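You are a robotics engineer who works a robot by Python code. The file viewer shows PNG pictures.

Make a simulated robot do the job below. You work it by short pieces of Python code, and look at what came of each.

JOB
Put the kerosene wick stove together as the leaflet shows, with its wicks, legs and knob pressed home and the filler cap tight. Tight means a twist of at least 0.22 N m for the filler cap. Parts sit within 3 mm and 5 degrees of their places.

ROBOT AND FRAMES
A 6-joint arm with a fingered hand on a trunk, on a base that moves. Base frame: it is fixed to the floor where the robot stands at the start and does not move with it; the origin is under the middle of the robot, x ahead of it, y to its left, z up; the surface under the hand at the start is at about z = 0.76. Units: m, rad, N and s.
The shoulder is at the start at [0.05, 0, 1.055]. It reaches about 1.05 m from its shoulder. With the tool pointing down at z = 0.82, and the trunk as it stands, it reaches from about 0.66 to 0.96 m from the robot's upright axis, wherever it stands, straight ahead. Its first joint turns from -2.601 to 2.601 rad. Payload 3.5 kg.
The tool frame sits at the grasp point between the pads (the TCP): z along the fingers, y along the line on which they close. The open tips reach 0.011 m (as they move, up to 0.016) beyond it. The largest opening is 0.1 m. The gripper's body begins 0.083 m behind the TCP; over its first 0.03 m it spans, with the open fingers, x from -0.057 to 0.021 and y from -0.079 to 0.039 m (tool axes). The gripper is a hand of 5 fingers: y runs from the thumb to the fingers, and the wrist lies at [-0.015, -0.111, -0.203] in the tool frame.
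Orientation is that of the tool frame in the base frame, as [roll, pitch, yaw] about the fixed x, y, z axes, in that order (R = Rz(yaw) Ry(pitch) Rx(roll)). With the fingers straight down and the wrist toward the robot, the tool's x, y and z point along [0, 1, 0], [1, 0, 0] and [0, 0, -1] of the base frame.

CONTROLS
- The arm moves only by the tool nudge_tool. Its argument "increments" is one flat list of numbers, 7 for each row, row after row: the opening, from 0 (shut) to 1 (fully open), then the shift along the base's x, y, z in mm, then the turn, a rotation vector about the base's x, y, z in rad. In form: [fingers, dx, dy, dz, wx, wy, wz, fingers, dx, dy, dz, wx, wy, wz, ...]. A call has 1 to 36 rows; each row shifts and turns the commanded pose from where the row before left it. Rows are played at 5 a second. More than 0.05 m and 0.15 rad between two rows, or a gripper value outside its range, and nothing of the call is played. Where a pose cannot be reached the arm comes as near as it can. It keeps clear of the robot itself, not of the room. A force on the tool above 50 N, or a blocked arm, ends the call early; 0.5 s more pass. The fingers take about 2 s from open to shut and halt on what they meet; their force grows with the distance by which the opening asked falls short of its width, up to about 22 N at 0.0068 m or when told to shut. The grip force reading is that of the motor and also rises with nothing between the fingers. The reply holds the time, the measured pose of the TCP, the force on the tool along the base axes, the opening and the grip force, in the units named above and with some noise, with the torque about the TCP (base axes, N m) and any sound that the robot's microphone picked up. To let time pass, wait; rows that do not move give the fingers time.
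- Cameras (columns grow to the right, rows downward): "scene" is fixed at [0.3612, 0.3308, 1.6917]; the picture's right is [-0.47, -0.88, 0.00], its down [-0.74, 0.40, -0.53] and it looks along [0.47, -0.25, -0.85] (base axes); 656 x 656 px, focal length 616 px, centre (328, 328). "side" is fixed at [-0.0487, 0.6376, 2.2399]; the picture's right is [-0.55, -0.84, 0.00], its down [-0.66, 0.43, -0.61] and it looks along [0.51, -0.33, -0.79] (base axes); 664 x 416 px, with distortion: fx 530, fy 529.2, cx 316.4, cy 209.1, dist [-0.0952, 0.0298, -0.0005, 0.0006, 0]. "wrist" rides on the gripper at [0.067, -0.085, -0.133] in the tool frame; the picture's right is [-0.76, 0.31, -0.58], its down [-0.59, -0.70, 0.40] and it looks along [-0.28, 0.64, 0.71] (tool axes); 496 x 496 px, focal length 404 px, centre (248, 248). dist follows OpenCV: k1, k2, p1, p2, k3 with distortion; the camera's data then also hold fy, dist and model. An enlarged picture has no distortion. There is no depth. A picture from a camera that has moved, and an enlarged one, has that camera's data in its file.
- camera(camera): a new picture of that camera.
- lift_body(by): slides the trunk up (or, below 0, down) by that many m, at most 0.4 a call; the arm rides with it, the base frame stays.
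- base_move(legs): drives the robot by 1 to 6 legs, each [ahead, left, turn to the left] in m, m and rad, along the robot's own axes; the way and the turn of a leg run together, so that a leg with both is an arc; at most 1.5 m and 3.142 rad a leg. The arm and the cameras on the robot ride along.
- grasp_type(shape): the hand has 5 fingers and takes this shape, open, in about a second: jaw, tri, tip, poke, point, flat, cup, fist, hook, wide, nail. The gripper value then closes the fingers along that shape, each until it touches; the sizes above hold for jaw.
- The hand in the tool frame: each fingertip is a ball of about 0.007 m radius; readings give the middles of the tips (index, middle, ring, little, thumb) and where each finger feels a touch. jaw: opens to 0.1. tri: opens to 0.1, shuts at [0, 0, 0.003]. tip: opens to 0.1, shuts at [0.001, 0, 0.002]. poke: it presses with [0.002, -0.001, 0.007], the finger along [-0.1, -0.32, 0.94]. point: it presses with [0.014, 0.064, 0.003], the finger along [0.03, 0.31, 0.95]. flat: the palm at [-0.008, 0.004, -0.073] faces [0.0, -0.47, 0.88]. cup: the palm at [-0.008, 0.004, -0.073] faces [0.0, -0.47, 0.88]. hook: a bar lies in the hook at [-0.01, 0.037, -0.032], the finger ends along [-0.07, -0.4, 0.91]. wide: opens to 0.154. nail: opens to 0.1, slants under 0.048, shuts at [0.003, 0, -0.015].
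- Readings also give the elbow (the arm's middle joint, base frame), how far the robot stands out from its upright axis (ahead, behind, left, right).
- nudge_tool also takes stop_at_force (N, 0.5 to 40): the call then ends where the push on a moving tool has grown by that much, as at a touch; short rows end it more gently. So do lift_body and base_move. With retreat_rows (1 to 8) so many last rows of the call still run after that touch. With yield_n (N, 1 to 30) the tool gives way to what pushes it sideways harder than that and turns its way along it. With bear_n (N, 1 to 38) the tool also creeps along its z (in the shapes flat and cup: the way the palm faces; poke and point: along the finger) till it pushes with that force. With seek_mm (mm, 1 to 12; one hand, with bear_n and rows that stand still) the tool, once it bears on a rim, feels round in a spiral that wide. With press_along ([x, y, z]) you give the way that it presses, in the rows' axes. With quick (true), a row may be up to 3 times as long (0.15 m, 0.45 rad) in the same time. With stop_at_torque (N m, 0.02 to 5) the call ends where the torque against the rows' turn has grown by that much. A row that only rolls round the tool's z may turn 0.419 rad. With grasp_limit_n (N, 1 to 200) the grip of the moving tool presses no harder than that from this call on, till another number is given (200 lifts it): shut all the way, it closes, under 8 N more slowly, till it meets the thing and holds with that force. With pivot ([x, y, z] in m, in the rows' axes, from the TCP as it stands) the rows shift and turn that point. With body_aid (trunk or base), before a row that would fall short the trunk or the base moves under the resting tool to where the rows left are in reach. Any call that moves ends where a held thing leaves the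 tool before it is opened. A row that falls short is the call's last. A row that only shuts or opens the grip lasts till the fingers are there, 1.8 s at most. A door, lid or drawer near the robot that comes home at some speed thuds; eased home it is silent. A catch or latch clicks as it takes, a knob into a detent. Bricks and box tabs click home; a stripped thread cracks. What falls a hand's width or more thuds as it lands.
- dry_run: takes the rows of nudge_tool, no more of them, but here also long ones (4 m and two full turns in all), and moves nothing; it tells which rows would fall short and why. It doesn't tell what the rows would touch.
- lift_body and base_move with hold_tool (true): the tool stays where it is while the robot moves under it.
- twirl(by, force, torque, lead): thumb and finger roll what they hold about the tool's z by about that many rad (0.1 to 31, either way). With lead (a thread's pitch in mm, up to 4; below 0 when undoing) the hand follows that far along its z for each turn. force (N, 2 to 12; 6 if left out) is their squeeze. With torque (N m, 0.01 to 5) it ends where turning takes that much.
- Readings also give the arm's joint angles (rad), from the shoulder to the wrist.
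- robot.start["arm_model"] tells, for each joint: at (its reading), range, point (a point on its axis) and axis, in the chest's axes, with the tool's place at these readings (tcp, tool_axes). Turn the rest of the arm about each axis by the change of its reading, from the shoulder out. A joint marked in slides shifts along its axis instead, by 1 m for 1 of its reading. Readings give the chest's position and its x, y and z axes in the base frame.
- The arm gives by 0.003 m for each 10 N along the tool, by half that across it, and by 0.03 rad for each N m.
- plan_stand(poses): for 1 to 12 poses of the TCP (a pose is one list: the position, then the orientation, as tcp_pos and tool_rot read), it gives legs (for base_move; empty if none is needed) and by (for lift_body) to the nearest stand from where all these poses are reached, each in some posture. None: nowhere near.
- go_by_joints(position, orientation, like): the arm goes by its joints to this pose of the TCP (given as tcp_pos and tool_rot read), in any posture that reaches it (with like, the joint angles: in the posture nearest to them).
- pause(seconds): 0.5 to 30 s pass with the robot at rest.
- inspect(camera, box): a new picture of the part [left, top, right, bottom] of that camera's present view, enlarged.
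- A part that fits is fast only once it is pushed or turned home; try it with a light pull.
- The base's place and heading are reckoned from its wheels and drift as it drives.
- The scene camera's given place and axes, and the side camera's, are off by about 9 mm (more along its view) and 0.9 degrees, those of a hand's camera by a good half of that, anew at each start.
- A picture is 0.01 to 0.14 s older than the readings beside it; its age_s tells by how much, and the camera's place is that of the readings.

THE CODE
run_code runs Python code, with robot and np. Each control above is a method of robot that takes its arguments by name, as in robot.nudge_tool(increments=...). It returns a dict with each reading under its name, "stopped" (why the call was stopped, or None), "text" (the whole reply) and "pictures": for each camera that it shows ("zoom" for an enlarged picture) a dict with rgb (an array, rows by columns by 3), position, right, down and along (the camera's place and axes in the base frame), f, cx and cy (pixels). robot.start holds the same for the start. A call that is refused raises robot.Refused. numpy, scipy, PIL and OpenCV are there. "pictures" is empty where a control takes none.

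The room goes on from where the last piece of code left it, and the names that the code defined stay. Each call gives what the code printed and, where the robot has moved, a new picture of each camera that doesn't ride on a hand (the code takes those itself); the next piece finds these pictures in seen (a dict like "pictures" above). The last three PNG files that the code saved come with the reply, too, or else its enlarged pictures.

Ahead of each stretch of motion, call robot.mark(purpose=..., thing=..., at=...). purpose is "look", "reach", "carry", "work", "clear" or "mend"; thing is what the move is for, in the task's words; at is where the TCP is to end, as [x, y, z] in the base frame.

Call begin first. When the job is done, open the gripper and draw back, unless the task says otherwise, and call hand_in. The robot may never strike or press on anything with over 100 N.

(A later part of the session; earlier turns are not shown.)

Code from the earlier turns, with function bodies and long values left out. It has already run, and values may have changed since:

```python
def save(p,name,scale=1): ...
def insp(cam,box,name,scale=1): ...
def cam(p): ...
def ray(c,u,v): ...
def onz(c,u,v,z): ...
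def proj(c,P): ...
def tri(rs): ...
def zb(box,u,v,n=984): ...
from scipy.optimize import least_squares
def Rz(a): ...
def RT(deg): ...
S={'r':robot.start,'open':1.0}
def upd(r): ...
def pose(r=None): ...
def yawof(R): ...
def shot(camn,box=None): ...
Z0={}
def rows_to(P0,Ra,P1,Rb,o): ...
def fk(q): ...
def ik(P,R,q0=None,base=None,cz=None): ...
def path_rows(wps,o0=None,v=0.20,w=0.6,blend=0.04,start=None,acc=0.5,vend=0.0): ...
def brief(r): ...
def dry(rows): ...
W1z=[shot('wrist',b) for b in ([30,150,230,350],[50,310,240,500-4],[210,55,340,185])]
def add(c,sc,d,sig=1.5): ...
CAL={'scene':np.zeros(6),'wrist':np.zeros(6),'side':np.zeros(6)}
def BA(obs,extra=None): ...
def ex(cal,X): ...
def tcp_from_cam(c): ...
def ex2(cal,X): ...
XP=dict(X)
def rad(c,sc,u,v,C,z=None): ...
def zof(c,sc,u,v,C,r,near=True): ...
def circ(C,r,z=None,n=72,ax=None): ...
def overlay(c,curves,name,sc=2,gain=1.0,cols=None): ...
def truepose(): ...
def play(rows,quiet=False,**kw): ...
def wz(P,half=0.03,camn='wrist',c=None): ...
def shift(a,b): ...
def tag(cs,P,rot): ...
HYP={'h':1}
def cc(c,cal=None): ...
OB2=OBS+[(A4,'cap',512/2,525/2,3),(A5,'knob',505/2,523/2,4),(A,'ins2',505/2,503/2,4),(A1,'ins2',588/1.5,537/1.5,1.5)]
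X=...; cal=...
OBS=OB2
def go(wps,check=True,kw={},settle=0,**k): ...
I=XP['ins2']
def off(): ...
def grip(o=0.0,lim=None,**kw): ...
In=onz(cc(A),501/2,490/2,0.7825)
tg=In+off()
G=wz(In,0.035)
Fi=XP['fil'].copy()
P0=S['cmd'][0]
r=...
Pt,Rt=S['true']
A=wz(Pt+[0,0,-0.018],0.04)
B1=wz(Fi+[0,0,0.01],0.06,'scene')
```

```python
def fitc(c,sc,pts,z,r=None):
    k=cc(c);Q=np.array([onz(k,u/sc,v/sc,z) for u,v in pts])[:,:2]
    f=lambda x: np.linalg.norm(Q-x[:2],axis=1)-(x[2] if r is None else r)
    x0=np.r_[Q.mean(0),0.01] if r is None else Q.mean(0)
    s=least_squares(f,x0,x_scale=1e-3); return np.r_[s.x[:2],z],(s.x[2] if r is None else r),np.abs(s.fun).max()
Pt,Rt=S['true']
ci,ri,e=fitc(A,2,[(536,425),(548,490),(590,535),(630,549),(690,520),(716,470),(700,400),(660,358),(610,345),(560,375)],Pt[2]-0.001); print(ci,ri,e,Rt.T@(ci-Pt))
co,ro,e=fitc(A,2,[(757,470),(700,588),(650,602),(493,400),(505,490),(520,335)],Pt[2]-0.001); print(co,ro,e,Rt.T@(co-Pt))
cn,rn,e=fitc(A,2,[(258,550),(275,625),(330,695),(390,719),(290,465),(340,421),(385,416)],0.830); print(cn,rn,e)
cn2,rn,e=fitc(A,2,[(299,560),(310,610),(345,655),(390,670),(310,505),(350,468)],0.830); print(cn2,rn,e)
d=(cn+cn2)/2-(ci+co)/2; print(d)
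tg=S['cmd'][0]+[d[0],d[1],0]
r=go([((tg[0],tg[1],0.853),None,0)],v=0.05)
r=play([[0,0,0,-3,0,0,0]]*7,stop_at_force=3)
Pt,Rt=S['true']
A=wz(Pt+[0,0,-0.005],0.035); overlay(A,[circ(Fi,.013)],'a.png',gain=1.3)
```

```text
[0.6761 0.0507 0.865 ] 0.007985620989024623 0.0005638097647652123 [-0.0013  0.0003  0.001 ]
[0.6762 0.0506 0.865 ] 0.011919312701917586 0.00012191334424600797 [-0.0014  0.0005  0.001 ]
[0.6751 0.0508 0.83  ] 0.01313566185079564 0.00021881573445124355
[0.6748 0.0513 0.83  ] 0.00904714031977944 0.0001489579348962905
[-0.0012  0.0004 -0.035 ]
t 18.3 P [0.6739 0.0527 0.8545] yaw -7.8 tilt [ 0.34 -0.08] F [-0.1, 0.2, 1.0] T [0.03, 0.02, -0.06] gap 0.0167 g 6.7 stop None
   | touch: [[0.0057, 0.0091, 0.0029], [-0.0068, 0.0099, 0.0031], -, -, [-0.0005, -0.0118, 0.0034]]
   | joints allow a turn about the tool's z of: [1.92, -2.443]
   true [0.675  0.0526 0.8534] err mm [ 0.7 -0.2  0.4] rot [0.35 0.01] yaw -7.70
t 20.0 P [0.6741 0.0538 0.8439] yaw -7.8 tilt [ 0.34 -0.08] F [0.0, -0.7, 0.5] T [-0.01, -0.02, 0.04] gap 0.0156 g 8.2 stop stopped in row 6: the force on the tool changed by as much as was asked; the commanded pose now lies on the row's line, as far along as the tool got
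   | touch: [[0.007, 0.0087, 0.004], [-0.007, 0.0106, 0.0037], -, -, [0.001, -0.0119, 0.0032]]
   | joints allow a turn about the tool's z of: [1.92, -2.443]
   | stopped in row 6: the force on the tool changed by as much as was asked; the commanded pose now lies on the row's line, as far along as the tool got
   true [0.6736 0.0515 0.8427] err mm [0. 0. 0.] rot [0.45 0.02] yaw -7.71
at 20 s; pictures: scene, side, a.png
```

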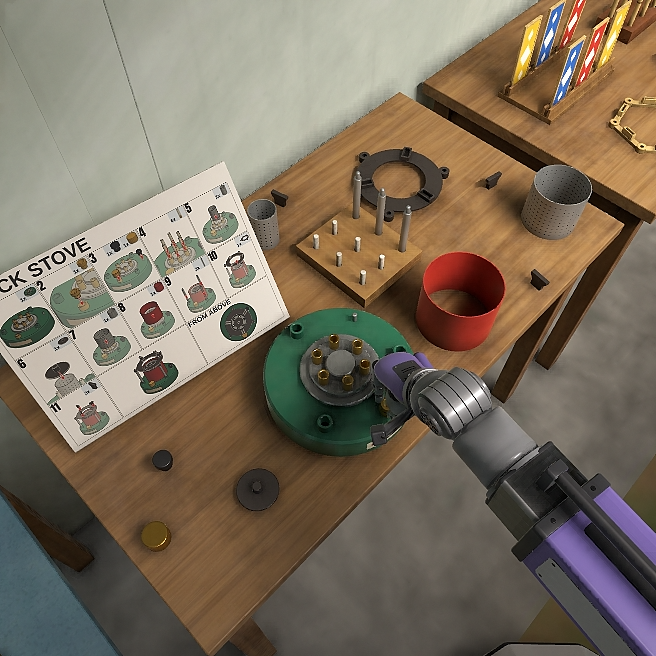

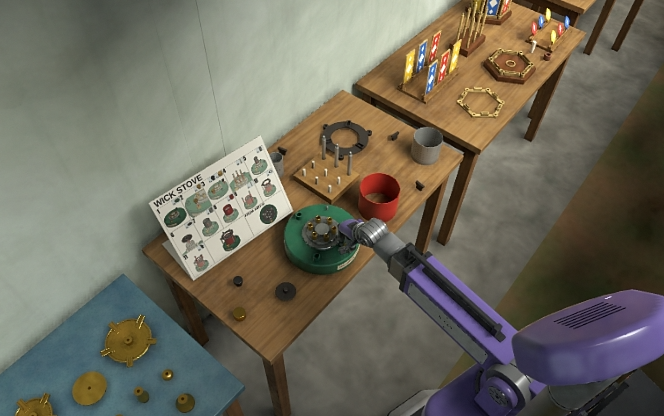

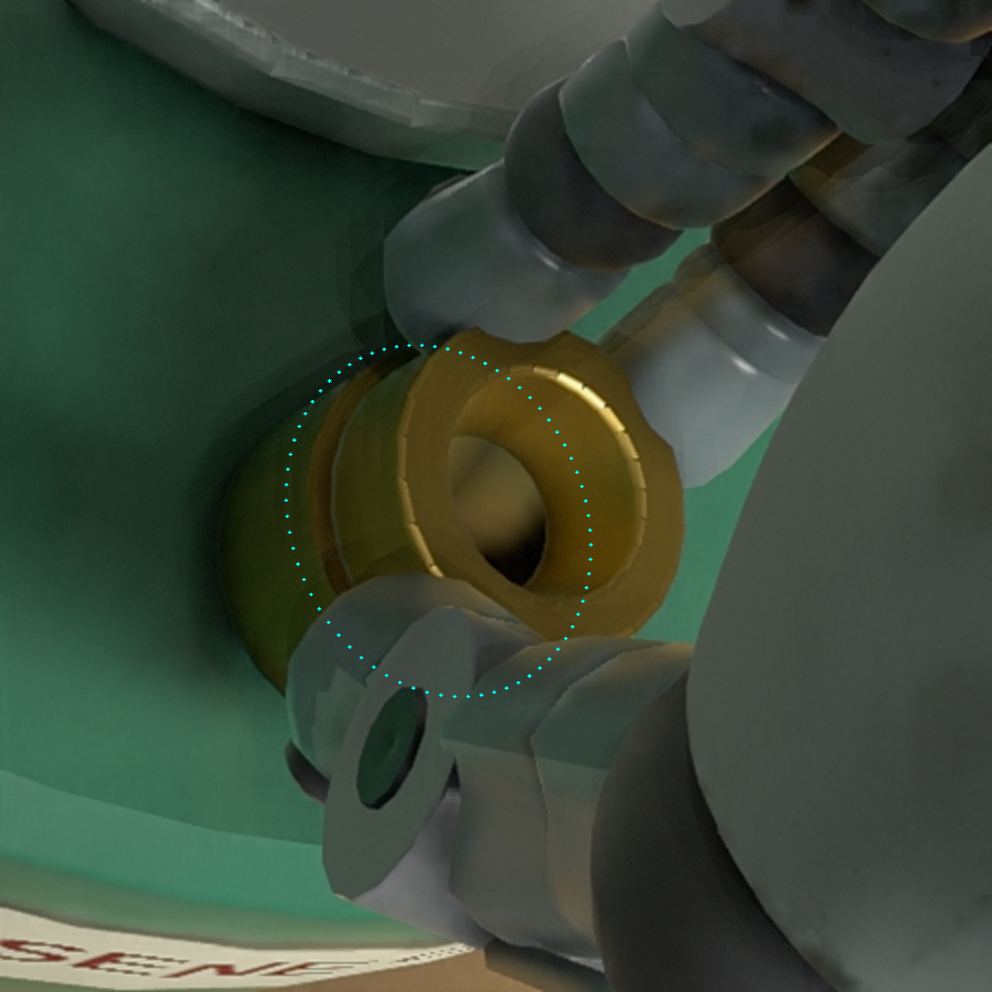

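```python
P0=S['cmd'][0]
robot.mark(purpose='clear',thing='brass filler insert',at=[float(P0[0]),float(P0[1]),0.89])
r=play([[0.34,0,0,0,0,0,0]]); 
K=XP['knob']
robot.mark(purpose='reach',thing='knob',at=[float(K[0]),float(K[1]),0.784])
r=go([(P0+[0,0,0.06],None,0.36),((0.74,0.27,0.90),8,0.46),((K[0]-0.001,K[1],0.85),15,0.46),((K[0]-0.001,K[1],0.808),15,0.46)],v=0.2,settle=1)
A=wz(K,0.035); overlay(A,[circ(K,.015),circ(K,.015,z=.775),circ(K,.01,z=.76)],'a.png',gain=1.5)
B1=wz(Fi+[0,0,0.005],0.06,'scene'); overlay(B1,[circ(Fi,.013,z=.833),circ(Fi,.012,z=.8415)],'b.png',sc=1.5,gain=1.3)
```

```text
t 21.8 P [0.6742 0.0538 0.8439] yaw -7.8 tilt [ 0.34 -0.08] F [-0.4, -0.2, 0.1] T [0.04, -0.02, -0.02] gap 0.0336 g 0.1 stop None
   | mean force: [0.02, 0.3, 0.12]
   | joints allow a turn about the tool's z of: [1.92, -2.443]
   true [0.6737 0.0515 0.8427] err mm [0. 0. 0.] rot [0.45 0.01] yaw -7.72
t 25.2 P [0.7829 0.389  0.8054] yaw 14.7 tilt [-0.2  -0.38] F [-0.3, -0.4, 1.2] T [0.03, 0.02, -0.01] gap 0.0445 g 0.1 stop None
   | joints allow a turn about the tool's z of: [1.222, -1.396]
   true [0.7839 0.3875 0.805 ] err mm [ 0.3  0.9 -3. ] rot [-0.09 -0.25] yaw 14.71
at 25 s; pictures: scene, side, a.png, b.png
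```

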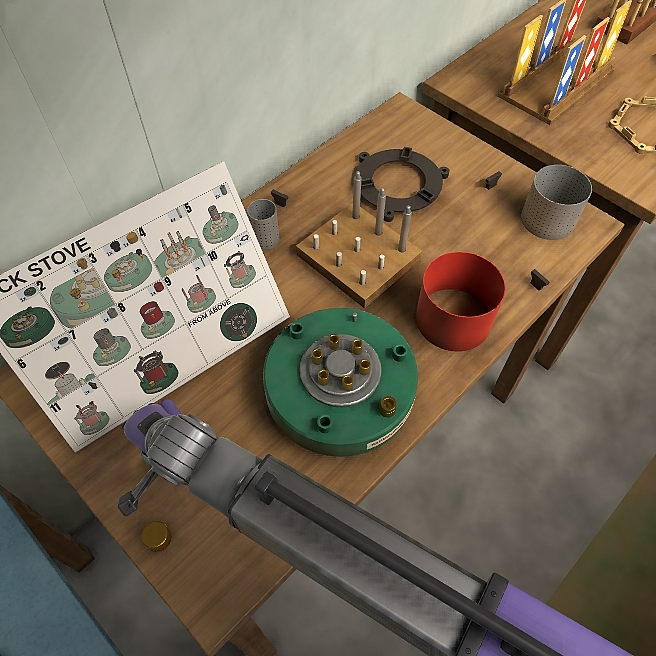

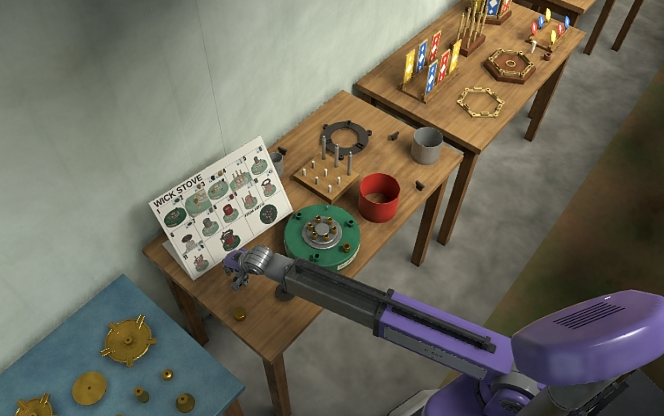

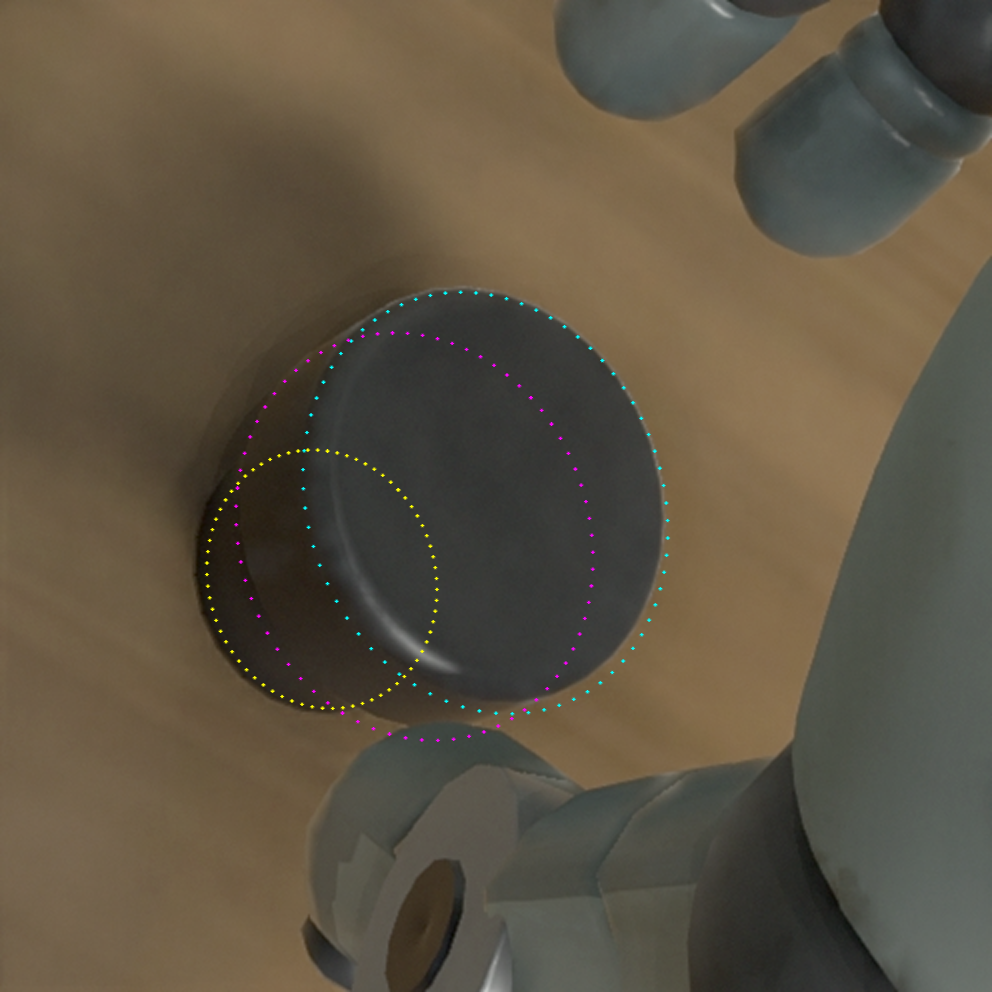

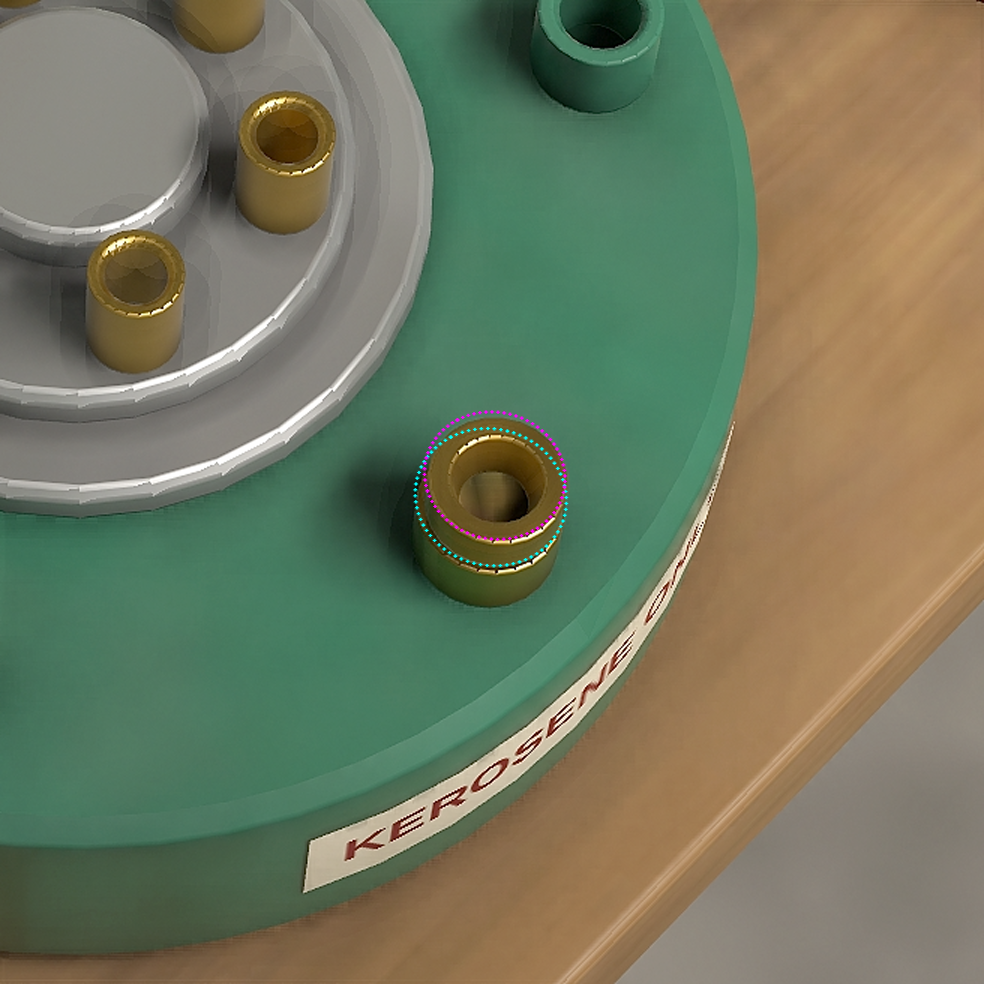

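```python
OBS+=[(A,'knob',487/2,494/2,4)]
Kn=onz(cc(A),487/2,494/2,0.785); print(Kn)
for z in (0.832,0.836,0.84): p=onz(cc(Z0['tank']),577/1.5,112/1.5,z); print(p,np.linalg.norm((p-np.mean([XP['T%d'%i] for i in range(6)],0))[:2]))
print(onz(cc(Z0['tank']),576/1.5,143/1.5,.819),onz(cc(W1z[0]),943/2,519/2,.819))
tg=Kn+off(); tg[2]=0.7832+off()[2]
r=go([(tg,None,0.46)],v=0.07)
r=grip(0.0,18)
Pin=onz(cc(Z0['tank']),577/1.5,112/1.5,0.836)
robot.mark(purpose='carry',thing='knob',at=[float(Pin[0]),float(Pin[1]),0.845])
P0=S['cmd'][0]
r=go([(P0+[0,0,0.08],None,0),((0.80,0.22,0.915),8,0),((Pin[0],Pin[1]+0.01,0.91),0,0),((Pin[0],Pin[1],0.878),0,0)],v=0.18,settle=1)
print(r['fingertips'])
Pt,Rt=S['true']
A=wz(Pt+[0,0,-0.02],0.045); overlay(A,[circ(Pin,.004),circ(Pin,.004,z=.819),circ(Pt+Rt@[0,0,-0.002],.015),circ(Pt+Rt@[0,0,0.023],.0105)],'a.png',gain=1.5)
```

```text
[0.7844 0.387  0.785 ]
[0.8433 0.0104 0.832 ] 0.10263327778089487
[0.8411 0.0119 0.836 ] 0.09998978590474696
[0.8389 0.0134 0.84  ] 0.09734849153708845
[0.8414 0.0114 0.819 ] [0.8432 0.0108 0.819 ]
t 26.2 P [0.7843 0.3869 0.7845] yaw 14.7 tilt [-0.2  -0.38] F [-0.1, 0.7, 0.9] T [0.04, 0.01, 0.03] gap 0.0445 g 0.0 stop None
   | joints allow a turn about the tool's z of: [1.222, -1.396]
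   true [0.7846 0.3874 0.7846] err mm [ 0.5  1.2 -1.5] rot [-0.13 -0.38] yaw 14.70
t 27.9 P [0.7843 0.3869 0.7847] yaw 14.7 tilt [-0.2  -0.38] F [0.6, 0.1, 0.1] T [-0.02, 0.0, 0.01] gap 0.0207 g 18.0 stop None
   | mean force: [0.05, 0.16, 0.31]
   | touch: [[0.0075, 0.0141, 0.0041], [-0.0066, 0.0145, 0.0042], -, -, [0.0004, -0.0124, 0.0022]]
   | joints allow a turn about the tool's z of: [1.222, -1.396]
   true [0.7845 0.3874 0.7848] err mm [ 0.4  1.2 -1.4] rot [-0.12 -0.39] yaw 14.70
   tips [0.0083, 0.0176, 0.0028] [-0.0105, 0.0173, 0.0042] [-0.0007, -0.0186, 0.0026]
t 32.4 P [0.8424 0.0128 0.8755] yaw -0.2 tilt [-0.   -0.32] F [-0.1, -0.4, -0.9] T [-0.01, 0.01, 0.0] gap 0.0205 g 17.7 stop None
   | touch: [[0.0073, 0.0135, 0.0043], [-0.0072, 0.0132, 0.0034], -, -, [-0.0002, -0.0133, 0.0029]]
   | joints allow a turn about the tool's z of: [1.745, -1.571]
   true [0.8422 0.012  0.876 ] err mm [ 1.1  0.1 -2. ] rot [-0.06 -0.34] yaw -0.25
[[0.0083, 0.0176, 0.0028], [-0.0105, 0.0173, 0.0042], [-0.0226, -0.0185, -0.0551], [-0.0316, -0.0168, -0.062], [-0.0007, -0.0186, 0.0026]]
at 32 s; pictures: scene, side, a.png
```

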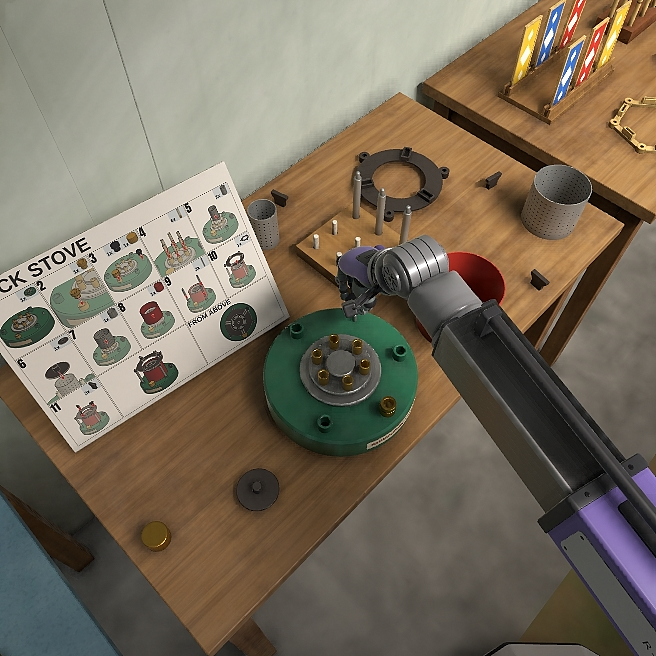

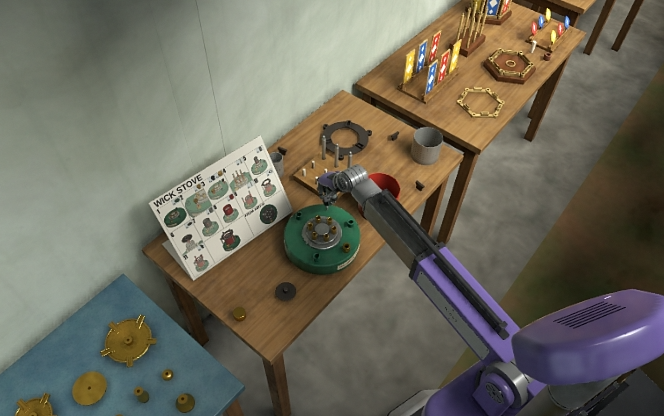

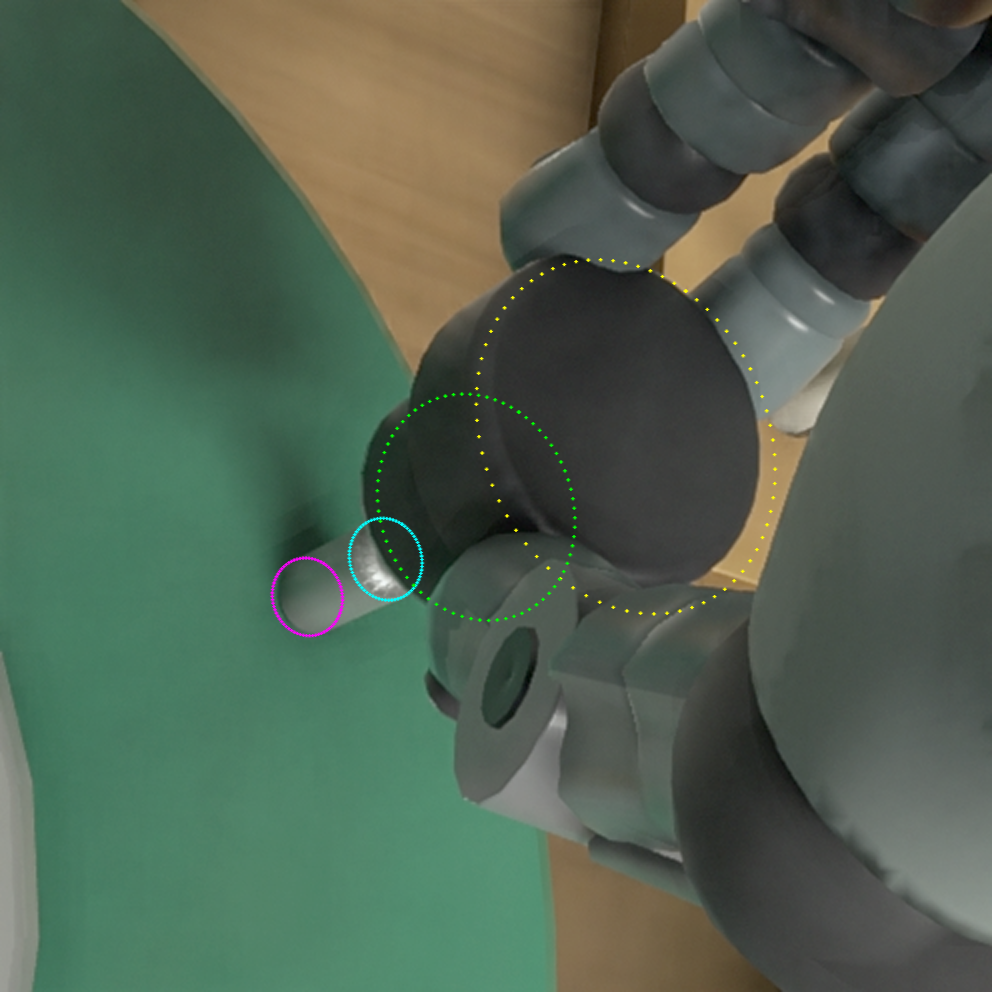

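```python
OBS+=[(A,'pinb',310/2,597/2,4),(Z0['tank'],'pinb',576/1.5,143/1.5,2),(W1z[0],'pinb',943/2,519/2,3)]
ct,rt,e=fitc(A,2,[(759,450),(745,380),(700,305),(570,254),(720,555),(660,583),(478,400),(510,278)],Pt[2]-0.0005); print(ct,rt,e,Rt.T@(ct-Pt))
cb,rb,e=fitc(A,2,[(363,470),(378,545),(420,595),(385,412),(368,515)],Pt[2]-0.0245,0.0105); print(cb,rb,e,Rt.T@(cb-Pt))
pb=onz(cc(A),311/2,597/2,0.819); print(pb)
d=pb-(ct+cb)/2; print(d)
tg=S['cmd'][0]+[d[0],d[1],0]
r=go([((tg[0],tg[1],0.866),None,0)],v=0.05)
r=play([[0,0,0,-3,0,0,0]]*9,stop_at_force=6)
Pt,Rt=S['true']
A=wz(Pt+[0,0,-0.012],0.04); overlay(A,[circ(pb,.004),circ(pb,.0105)],'a.png',gain=1.5)
```

```text
[0.8448 0.0123 0.8755] 0.014487675321995705 0.0004264421846256229 [0.0003 0.0026 0.0005]
[0.8431 0.0132 0.8515] 0.0105 0.00019909358833235594 [0.0012 0.0008 0.0245]
[0.8412 0.0116 0.819 ]
[-0.0027 -0.0012 -0.0445]
t 33.4 P [0.8384 0.0134 0.8641] yaw -0.2 tilt [-0.12 -0.43] F [-0.3, 0.3, 0.0] T [0.01, -0.02, 0.05] gap 0.0206 g 18.0 stop None
   | touch: [[0.0063, 0.014, 0.0034], [-0.0065, 0.0138, 0.0042], -, -, [0.0004, -0.0124, 0.003]]
   | joints allow a turn about the tool's z of: [1.745, -1.571]
   true [0.8381 0.0113 0.8641] err mm [-0.3  0.5 -1.9] rot [ 0.13 -0.44] yaw -0.28
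t 34.6 P [0.8393 0.0116 0.8611] yaw -0.2 tilt [-0.12 -0.55] F [2.0, 0.0, 2.1] T [0.03, -0.05, 0.03] gap 0.0207 g 17.9 stop stopped in row 4: the force on the tool changed by as much as was asked; the commanded pose now lies on the row's line, as far along as the tool got
   | touch: [[0.0062, 0.014, 0.0042], [-0.007, 0.0131, 0.0041], -, -, [0.0001, -0.013, 0.0025]]
   | joints allow a turn about the tool's z of: [1.745, -1.571]
   | stopped in row 4: the force on the tool changed by as much as was asked; the commanded pose now lies on the row's line, as far along as the tool got
   true [0.8388 0.012  0.8615] err mm [0. 0. 0.] rot [-0.1  -0.46] yaw -0.18
at 35 s; pictures: scene, side, a.png
```

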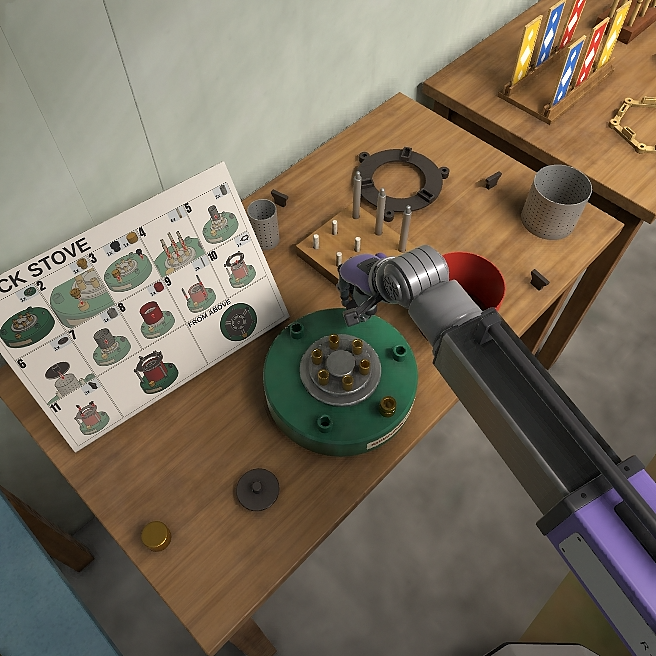

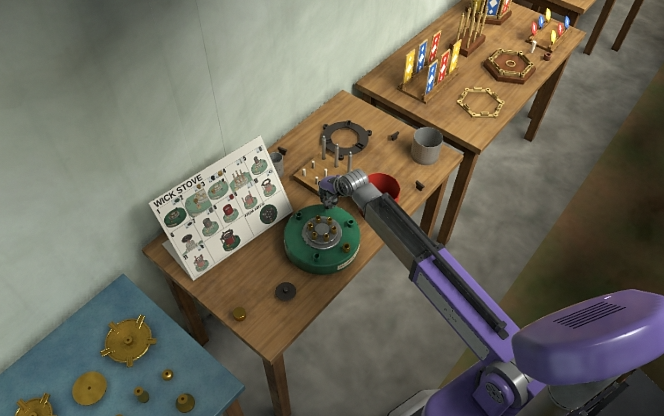

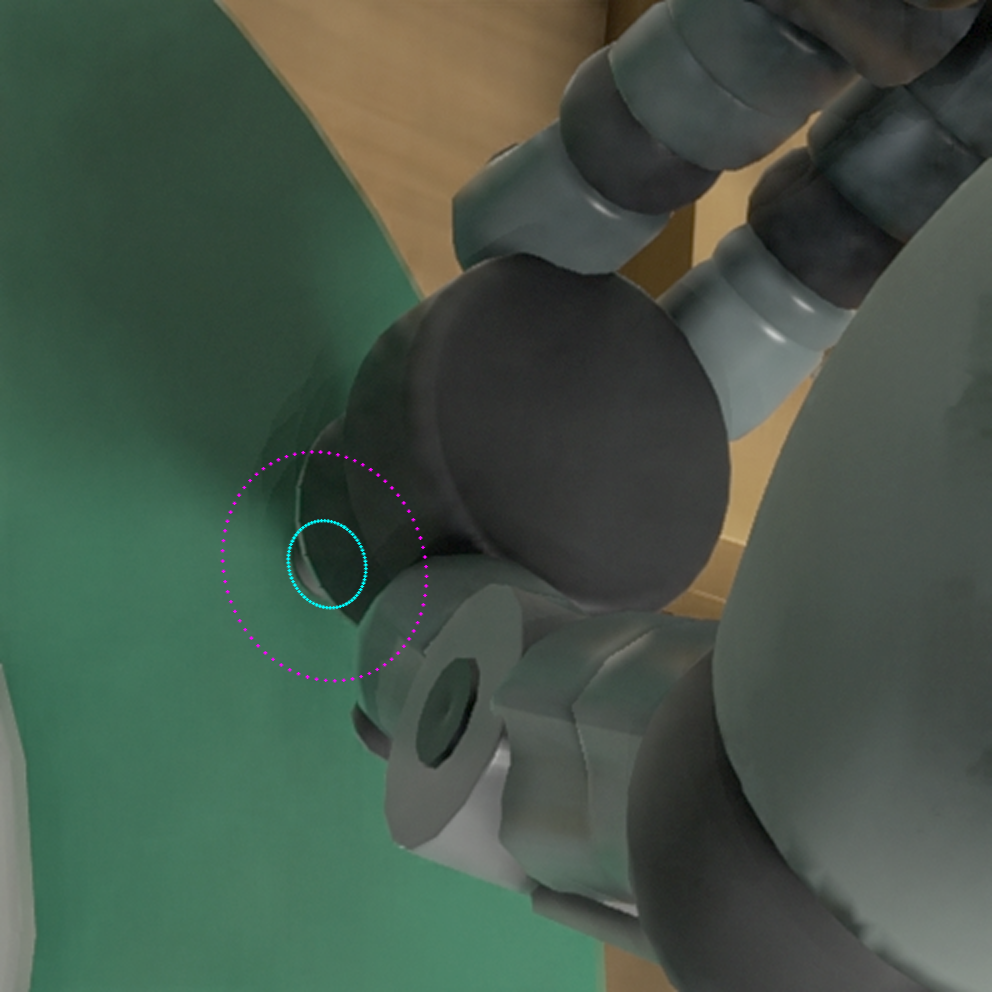

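```python
robot.mark(purpose='work',thing='knob',at=[0.840,0.0115,0.845])
r=play([[0,1.3,-0.5,-0.5,0,0,0]]+[[0,0,0,-2.5,0,0,0]]*10,stop_at_force=14)
Pt,Rt=S['true']
A=wz(Pt+[0,0,-0.012],0.04); overlay(A,[circ(pb,.004),circ(pb,.0105)],'a.png',gain=1.5)
```

```text
t 37.5 P [0.8399 0.0127 0.848 ] yaw -0.2 tilt [-0.12 -0.55] F [-0.1, 2.0, 4.0] T [0.0, -0.07, 0.05] gap 0.0214 g 17.9 stop stopped in row 11: the force on the tool changed by as much as was asked; the commanded pose now lies on the row's line, as far along as the tool got
   | touch: [[0.0059, 0.015, 0.004], [-0.0079, 0.0138, 0.004], -, -, [0.0, -0.0132, 0.0038]]
   | joints allow a turn about the tool's z of: [1.745, -1.571]
   | heard: snap
   | stopped in row 11: the force on the tool changed by as much as was asked; the commanded pose now lies on the row's line, as far along as the tool got
   true [0.8399 0.0127 0.8459] err mm [0. 0. 0.] rot [-0.04 -0.55] yaw -0.15
at 38 s; pictures: scene, side, a.png
```

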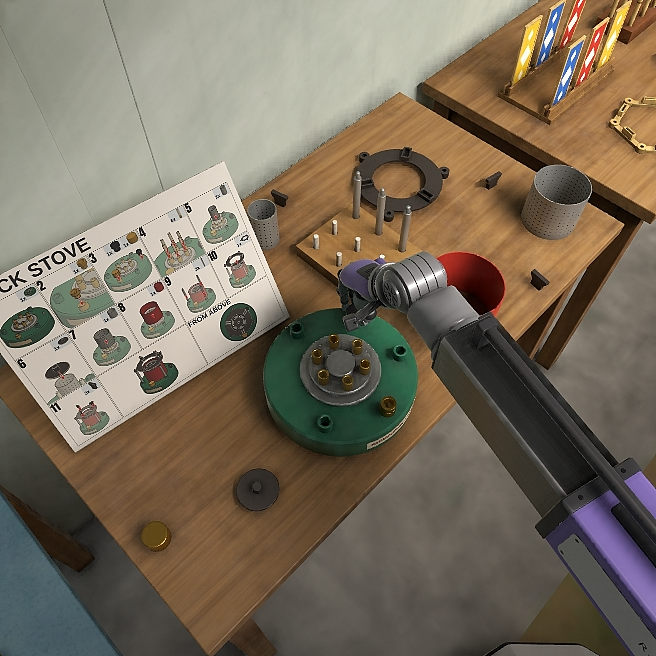

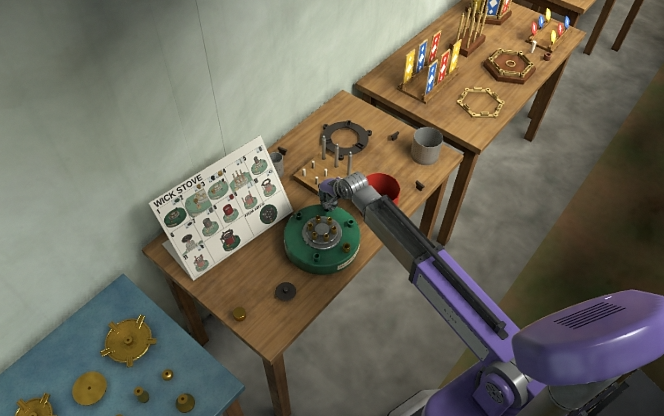

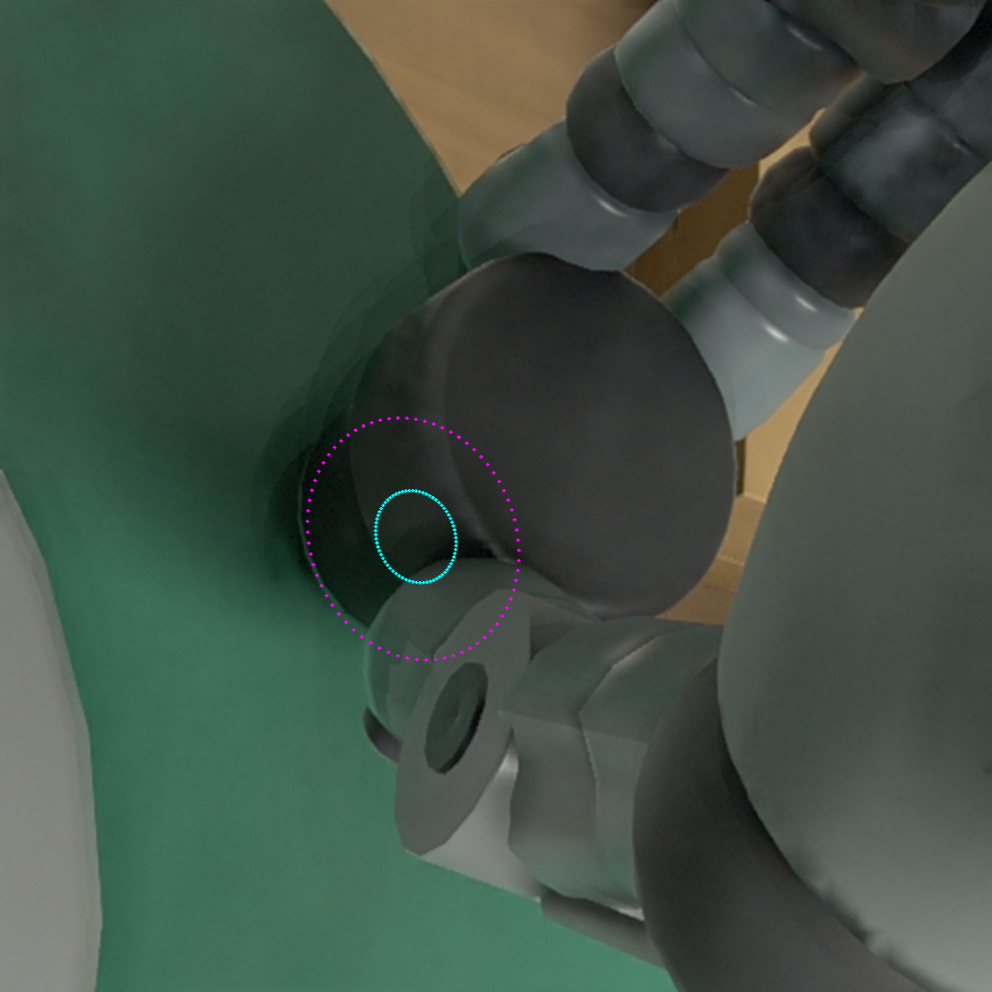

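```python
q=None
for y in (100,90,75,60,30,0,-30,-60,-90,-105,-120):
    q=ik([0.675,0.051,0.84],RT(y),q0=q if q is not None else [-0.0,1.5,0,0.1,0.6,-1.4,-1.5]); print(y,q)
P0=S['cmd'][0]
robot.mark(purpose='clear',thing='knob',at=[float(P0[0]),float(P0[1]),0.90])
r=play([[0.42,0,0,0,0,0,0]],quiet=True)
C=XP['cap']
robot.mark(purpose='reach',thing='filler cap',at=[float(C[0]),float(C[1]),0.779])
r=go([(P0+[0,0,0.065],None,0.44),((0.74,0.28,0.905),25,0.56),((C[0],C[1],0.85),40,0.56),((C[0],C[1],0.807),40,0.56)],v=0.22,settle=1)
A=wz(C,0.04); overlay(A,[circ(C,.0195),circ(C,.0195,z=.76)],'a.png',gain=1.5)
B1=wz(Pin,0.06,'scene'); overlay(B1,[circ(pb,.0105),circ(pb,.015,z=.845)],'b.png',sc=1.5,gain=1.3)
```

```text
100 [ 0.0846  1.5508  0.      0.1843  0.628  -1.7089 -1.7891]
90 [ 0.0936  1.5502  0.      0.1657  0.6431 -1.6101 -1.6559]
75 [ 0.0981  1.5493  0.      0.1365  0.6404 -1.4547 -1.4504]
60 [ 0.0901  1.5483  0.      0.1076  0.6026 -1.2961 -1.2276]
30 [ 0.0325  1.5463  0.      0.0594  0.3828 -1.0114 -0.6694]
0 [-0.0697  1.5453  0.      0.0381 -0.055  -0.9021  0.0915]
-30 [-0.1767  1.546   0.      0.0527 -0.4586 -1.0718  0.8265]
-60 [-0.2448  1.5479  0.      0.0968 -0.6294 -1.3875  1.361 ]
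-90 [-0.2584  1.5499  0.      0.1543 -0.6275 -1.71    1.7925]
-105 [-0.2472  1.5508  0.      0.1827 -0.5783 -1.8533  2.0029]
-120 [-0.2265  1.5515  0.      0.2084 -0.4991 -1.9782  2.2223]
t 43.9 P [0.6845 0.4373 0.8054] yaw 40.2 tilt [-0.27  0.49] F [0.5, 0.1, 0.5] T [0.01, 0.01, -0.01] gap 0.0562 g 0.0 stop None
   | joints allow a turn about the tool's z of: [2.094, -1.571]
   true [0.6847 0.4355 0.8069] err mm [ 0.  -2.2 -0.1] rot [-0.17  0.37] yaw 40.14
at 44 s; pictures: scene, side, a.png, b.png
```

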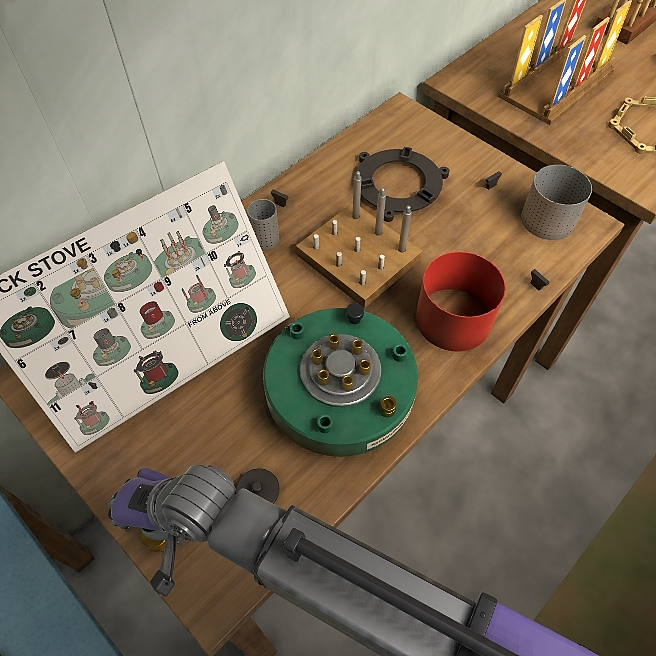

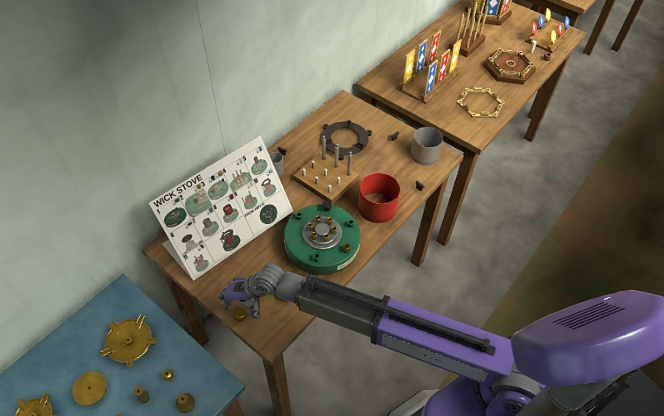

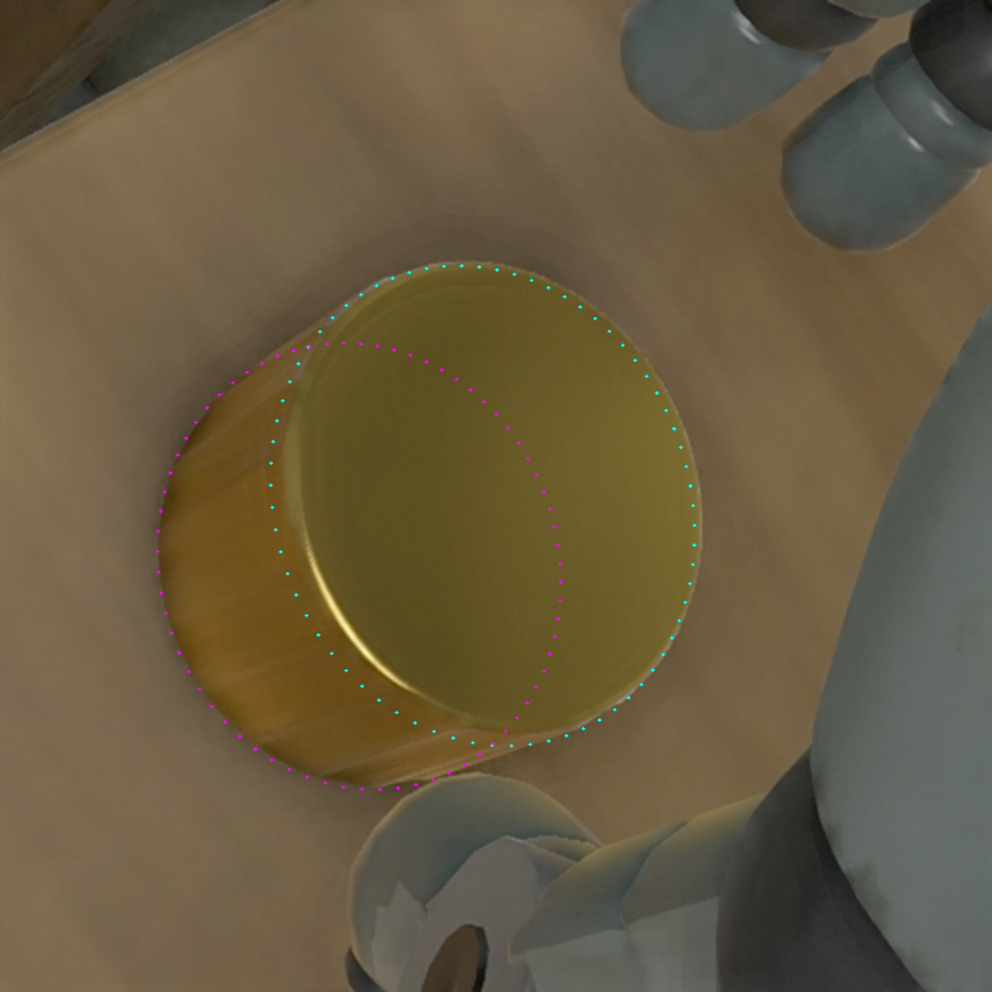

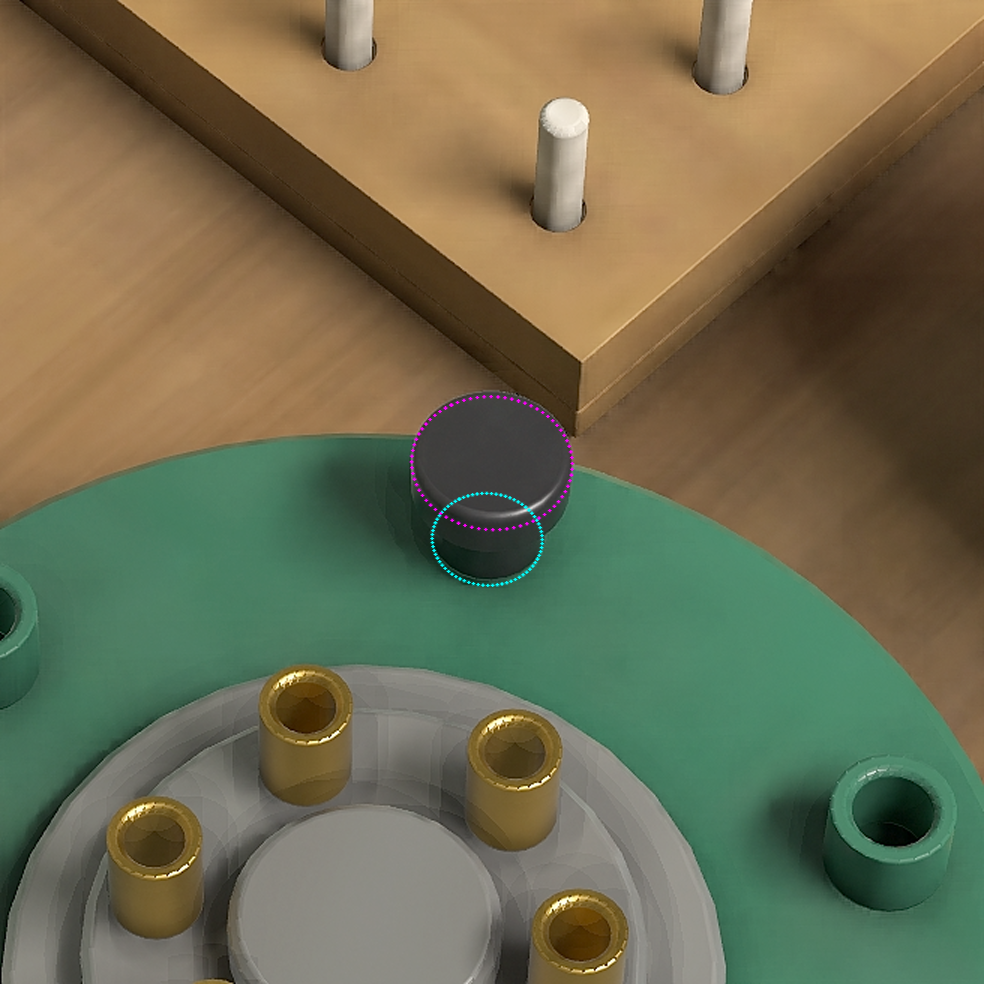

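```python
OBS+=[(A,'cap',493/2,496/2,4)]
Cn=np.array([0.6847,0.4376,0.784]); Pt,Rt=S['true']
tg=Cn-Rt@[0,0.0008,0]+off(); tg[2]=0.7795+off()[2]
r=go([(tg,None,0.56)],v=0.07)
r=grip(0.0,22)
robot.mark(purpose='carry',thing='filler cap',at=[0.675,0.051,0.845])
P0=S['cmd'][0]
r=go([(P0+[0,0,0.085],42,0),((0.675,0.22,0.915),60,0),((0.675,0.06,0.915),80,0),((0.675,0.051,0.885),80,0)],v=0.18,settle=1)
print(r['fingertips'],r['joint angles'])
Pt,Rt=S['true']
Fi=np.array([0.6745,0.0512,0.8415])
A=wz(Pt+[0,0,-0.022],0.05); overlay(A,[circ(Fi,.012),circ(Fi,.013,z=.82),circ(Pt+Rt@[0,0.0008,-0.004],.019),circ(Pt+Rt@[0,0.0008,0.0195],.0195)],'a.png',gain=1.5)
save(S['w'],'b.png',2)
```

```text
t 45.0 P [0.6826 0.4385 0.7767] yaw 40.2 tilt [-0.27  0.49] F [0.3, -0.4, 0.1] T [0.03, 0.01, 0.01] gap 0.0562 g 0.0 stop None
   | joints allow a turn about the tool's z of: [2.094, -1.571]
   true [0.6822 0.4378 0.7772] err mm [-1.9 -1.5 -2.4] rot [-0.23  0.42] yaw 40.17
t 46.9 P [0.6827 0.4385 0.7771] yaw 40.2 tilt [-0.27  0.49] F [0.6, 0.2, -0.7] T [0.02, 0.03, -0.01] gap 0.0247 g 22.4 stop None
   | mean force: [0.13, 0.02, 0.02]
   | touch: [[0.0067, 0.014, 0.0039], [-0.0087, 0.0137, 0.0037], -, -, [-0.0005, -0.0212, 0.0032]]
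   | joints allow a turn about the tool's z of: [2.094, -1.571]
   true [0.6822 0.4378 0.7775] err mm [-1.9 -1.5 -2.1] rot [-0.21  0.4 ] yaw 40.17
   tips [0.0093, 0.018, 0.0035] [-0.0104, 0.0182, 0.0033] [0.0003, -0.0252, 0.0028]
DRY: would fall short: row 14 (row 14: the arm would meet the robot's body; short by 0.031 m and 0.07 rad; the last pose is in reach with the trunk moved by 0.05 m; with body_aid the robot looks for a place from which the rows are in reach)
Traceback (most recent call last):
  File "code31", line 9, in <module>
    r=go([(P0+[0,0,0.085],42,0),((0.675,0.22,0.915),60,0),((0.675,0.06,0.915),80,0),((0.675,0.051,0.885),80,0)],v=0.18,settle=1)
  File "code22", line 8, in go
    if not t.startswith('every row'): print('DRY:',t); raise RuntimeError(t)
                                                       ^^^^^^^^^^^^^^^^^^^^^
RuntimeError: would fall short: row 14 (row 14: the arm would meet the robot's body; short by 0.031 m and 0.07 rad; the last pose is in reach with the trunk moved by 0.05 m; with body_aid the robot looks for a place from which the rows are in reach)
at 47 s; pictures: scene, side
```

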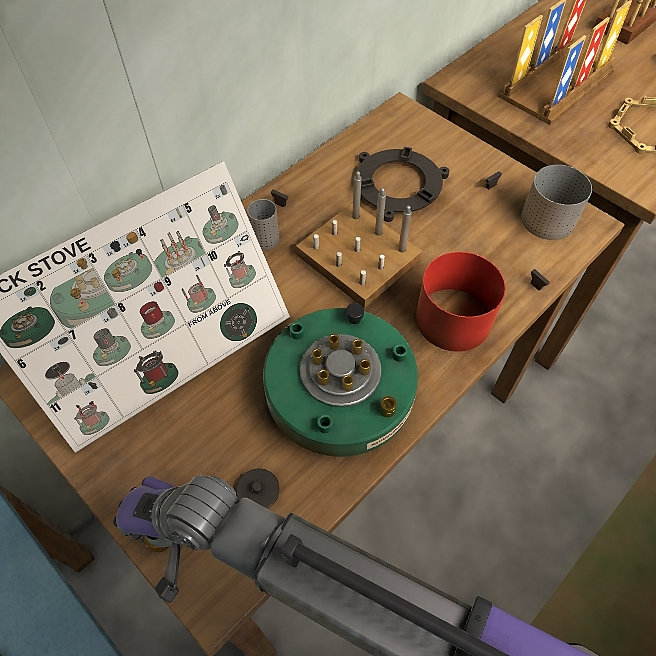

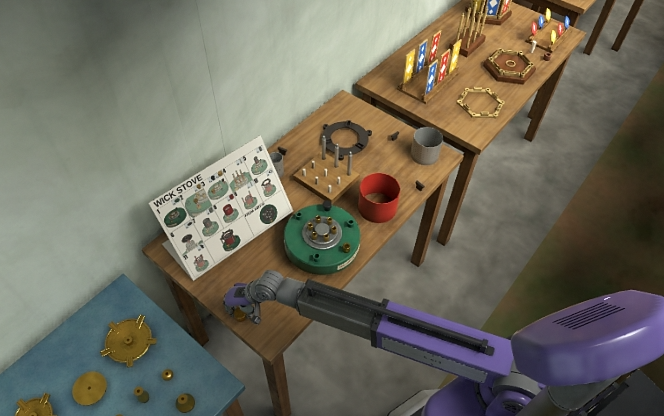

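```python
P0=S['cmd'][0]
for y in (75,70,65,60):
    rows=path_rows([(P0+[0,0,0.085],42,0),((0.675,0.22,0.90),55,0),((0.675,0.06,0.90),y,0),((0.675,0.051,0.885),y,0),((0.675,0.051,0.84),y,0)],start=S['cmd'],v=0.18)
    n=len(rows)
    tot=y+108
    rows+= [[0,0,0,0,0,0,-np.radians(tot)/8]]*8
    print(y,n,len(rows),dry(rows))
```

```text
75 17 25 every row is in reach
70 17 25 every row is in reach
65 17 25 every row is in reach
60 17 25 every row is in reach
at 47 s; pictures: scene, side
```

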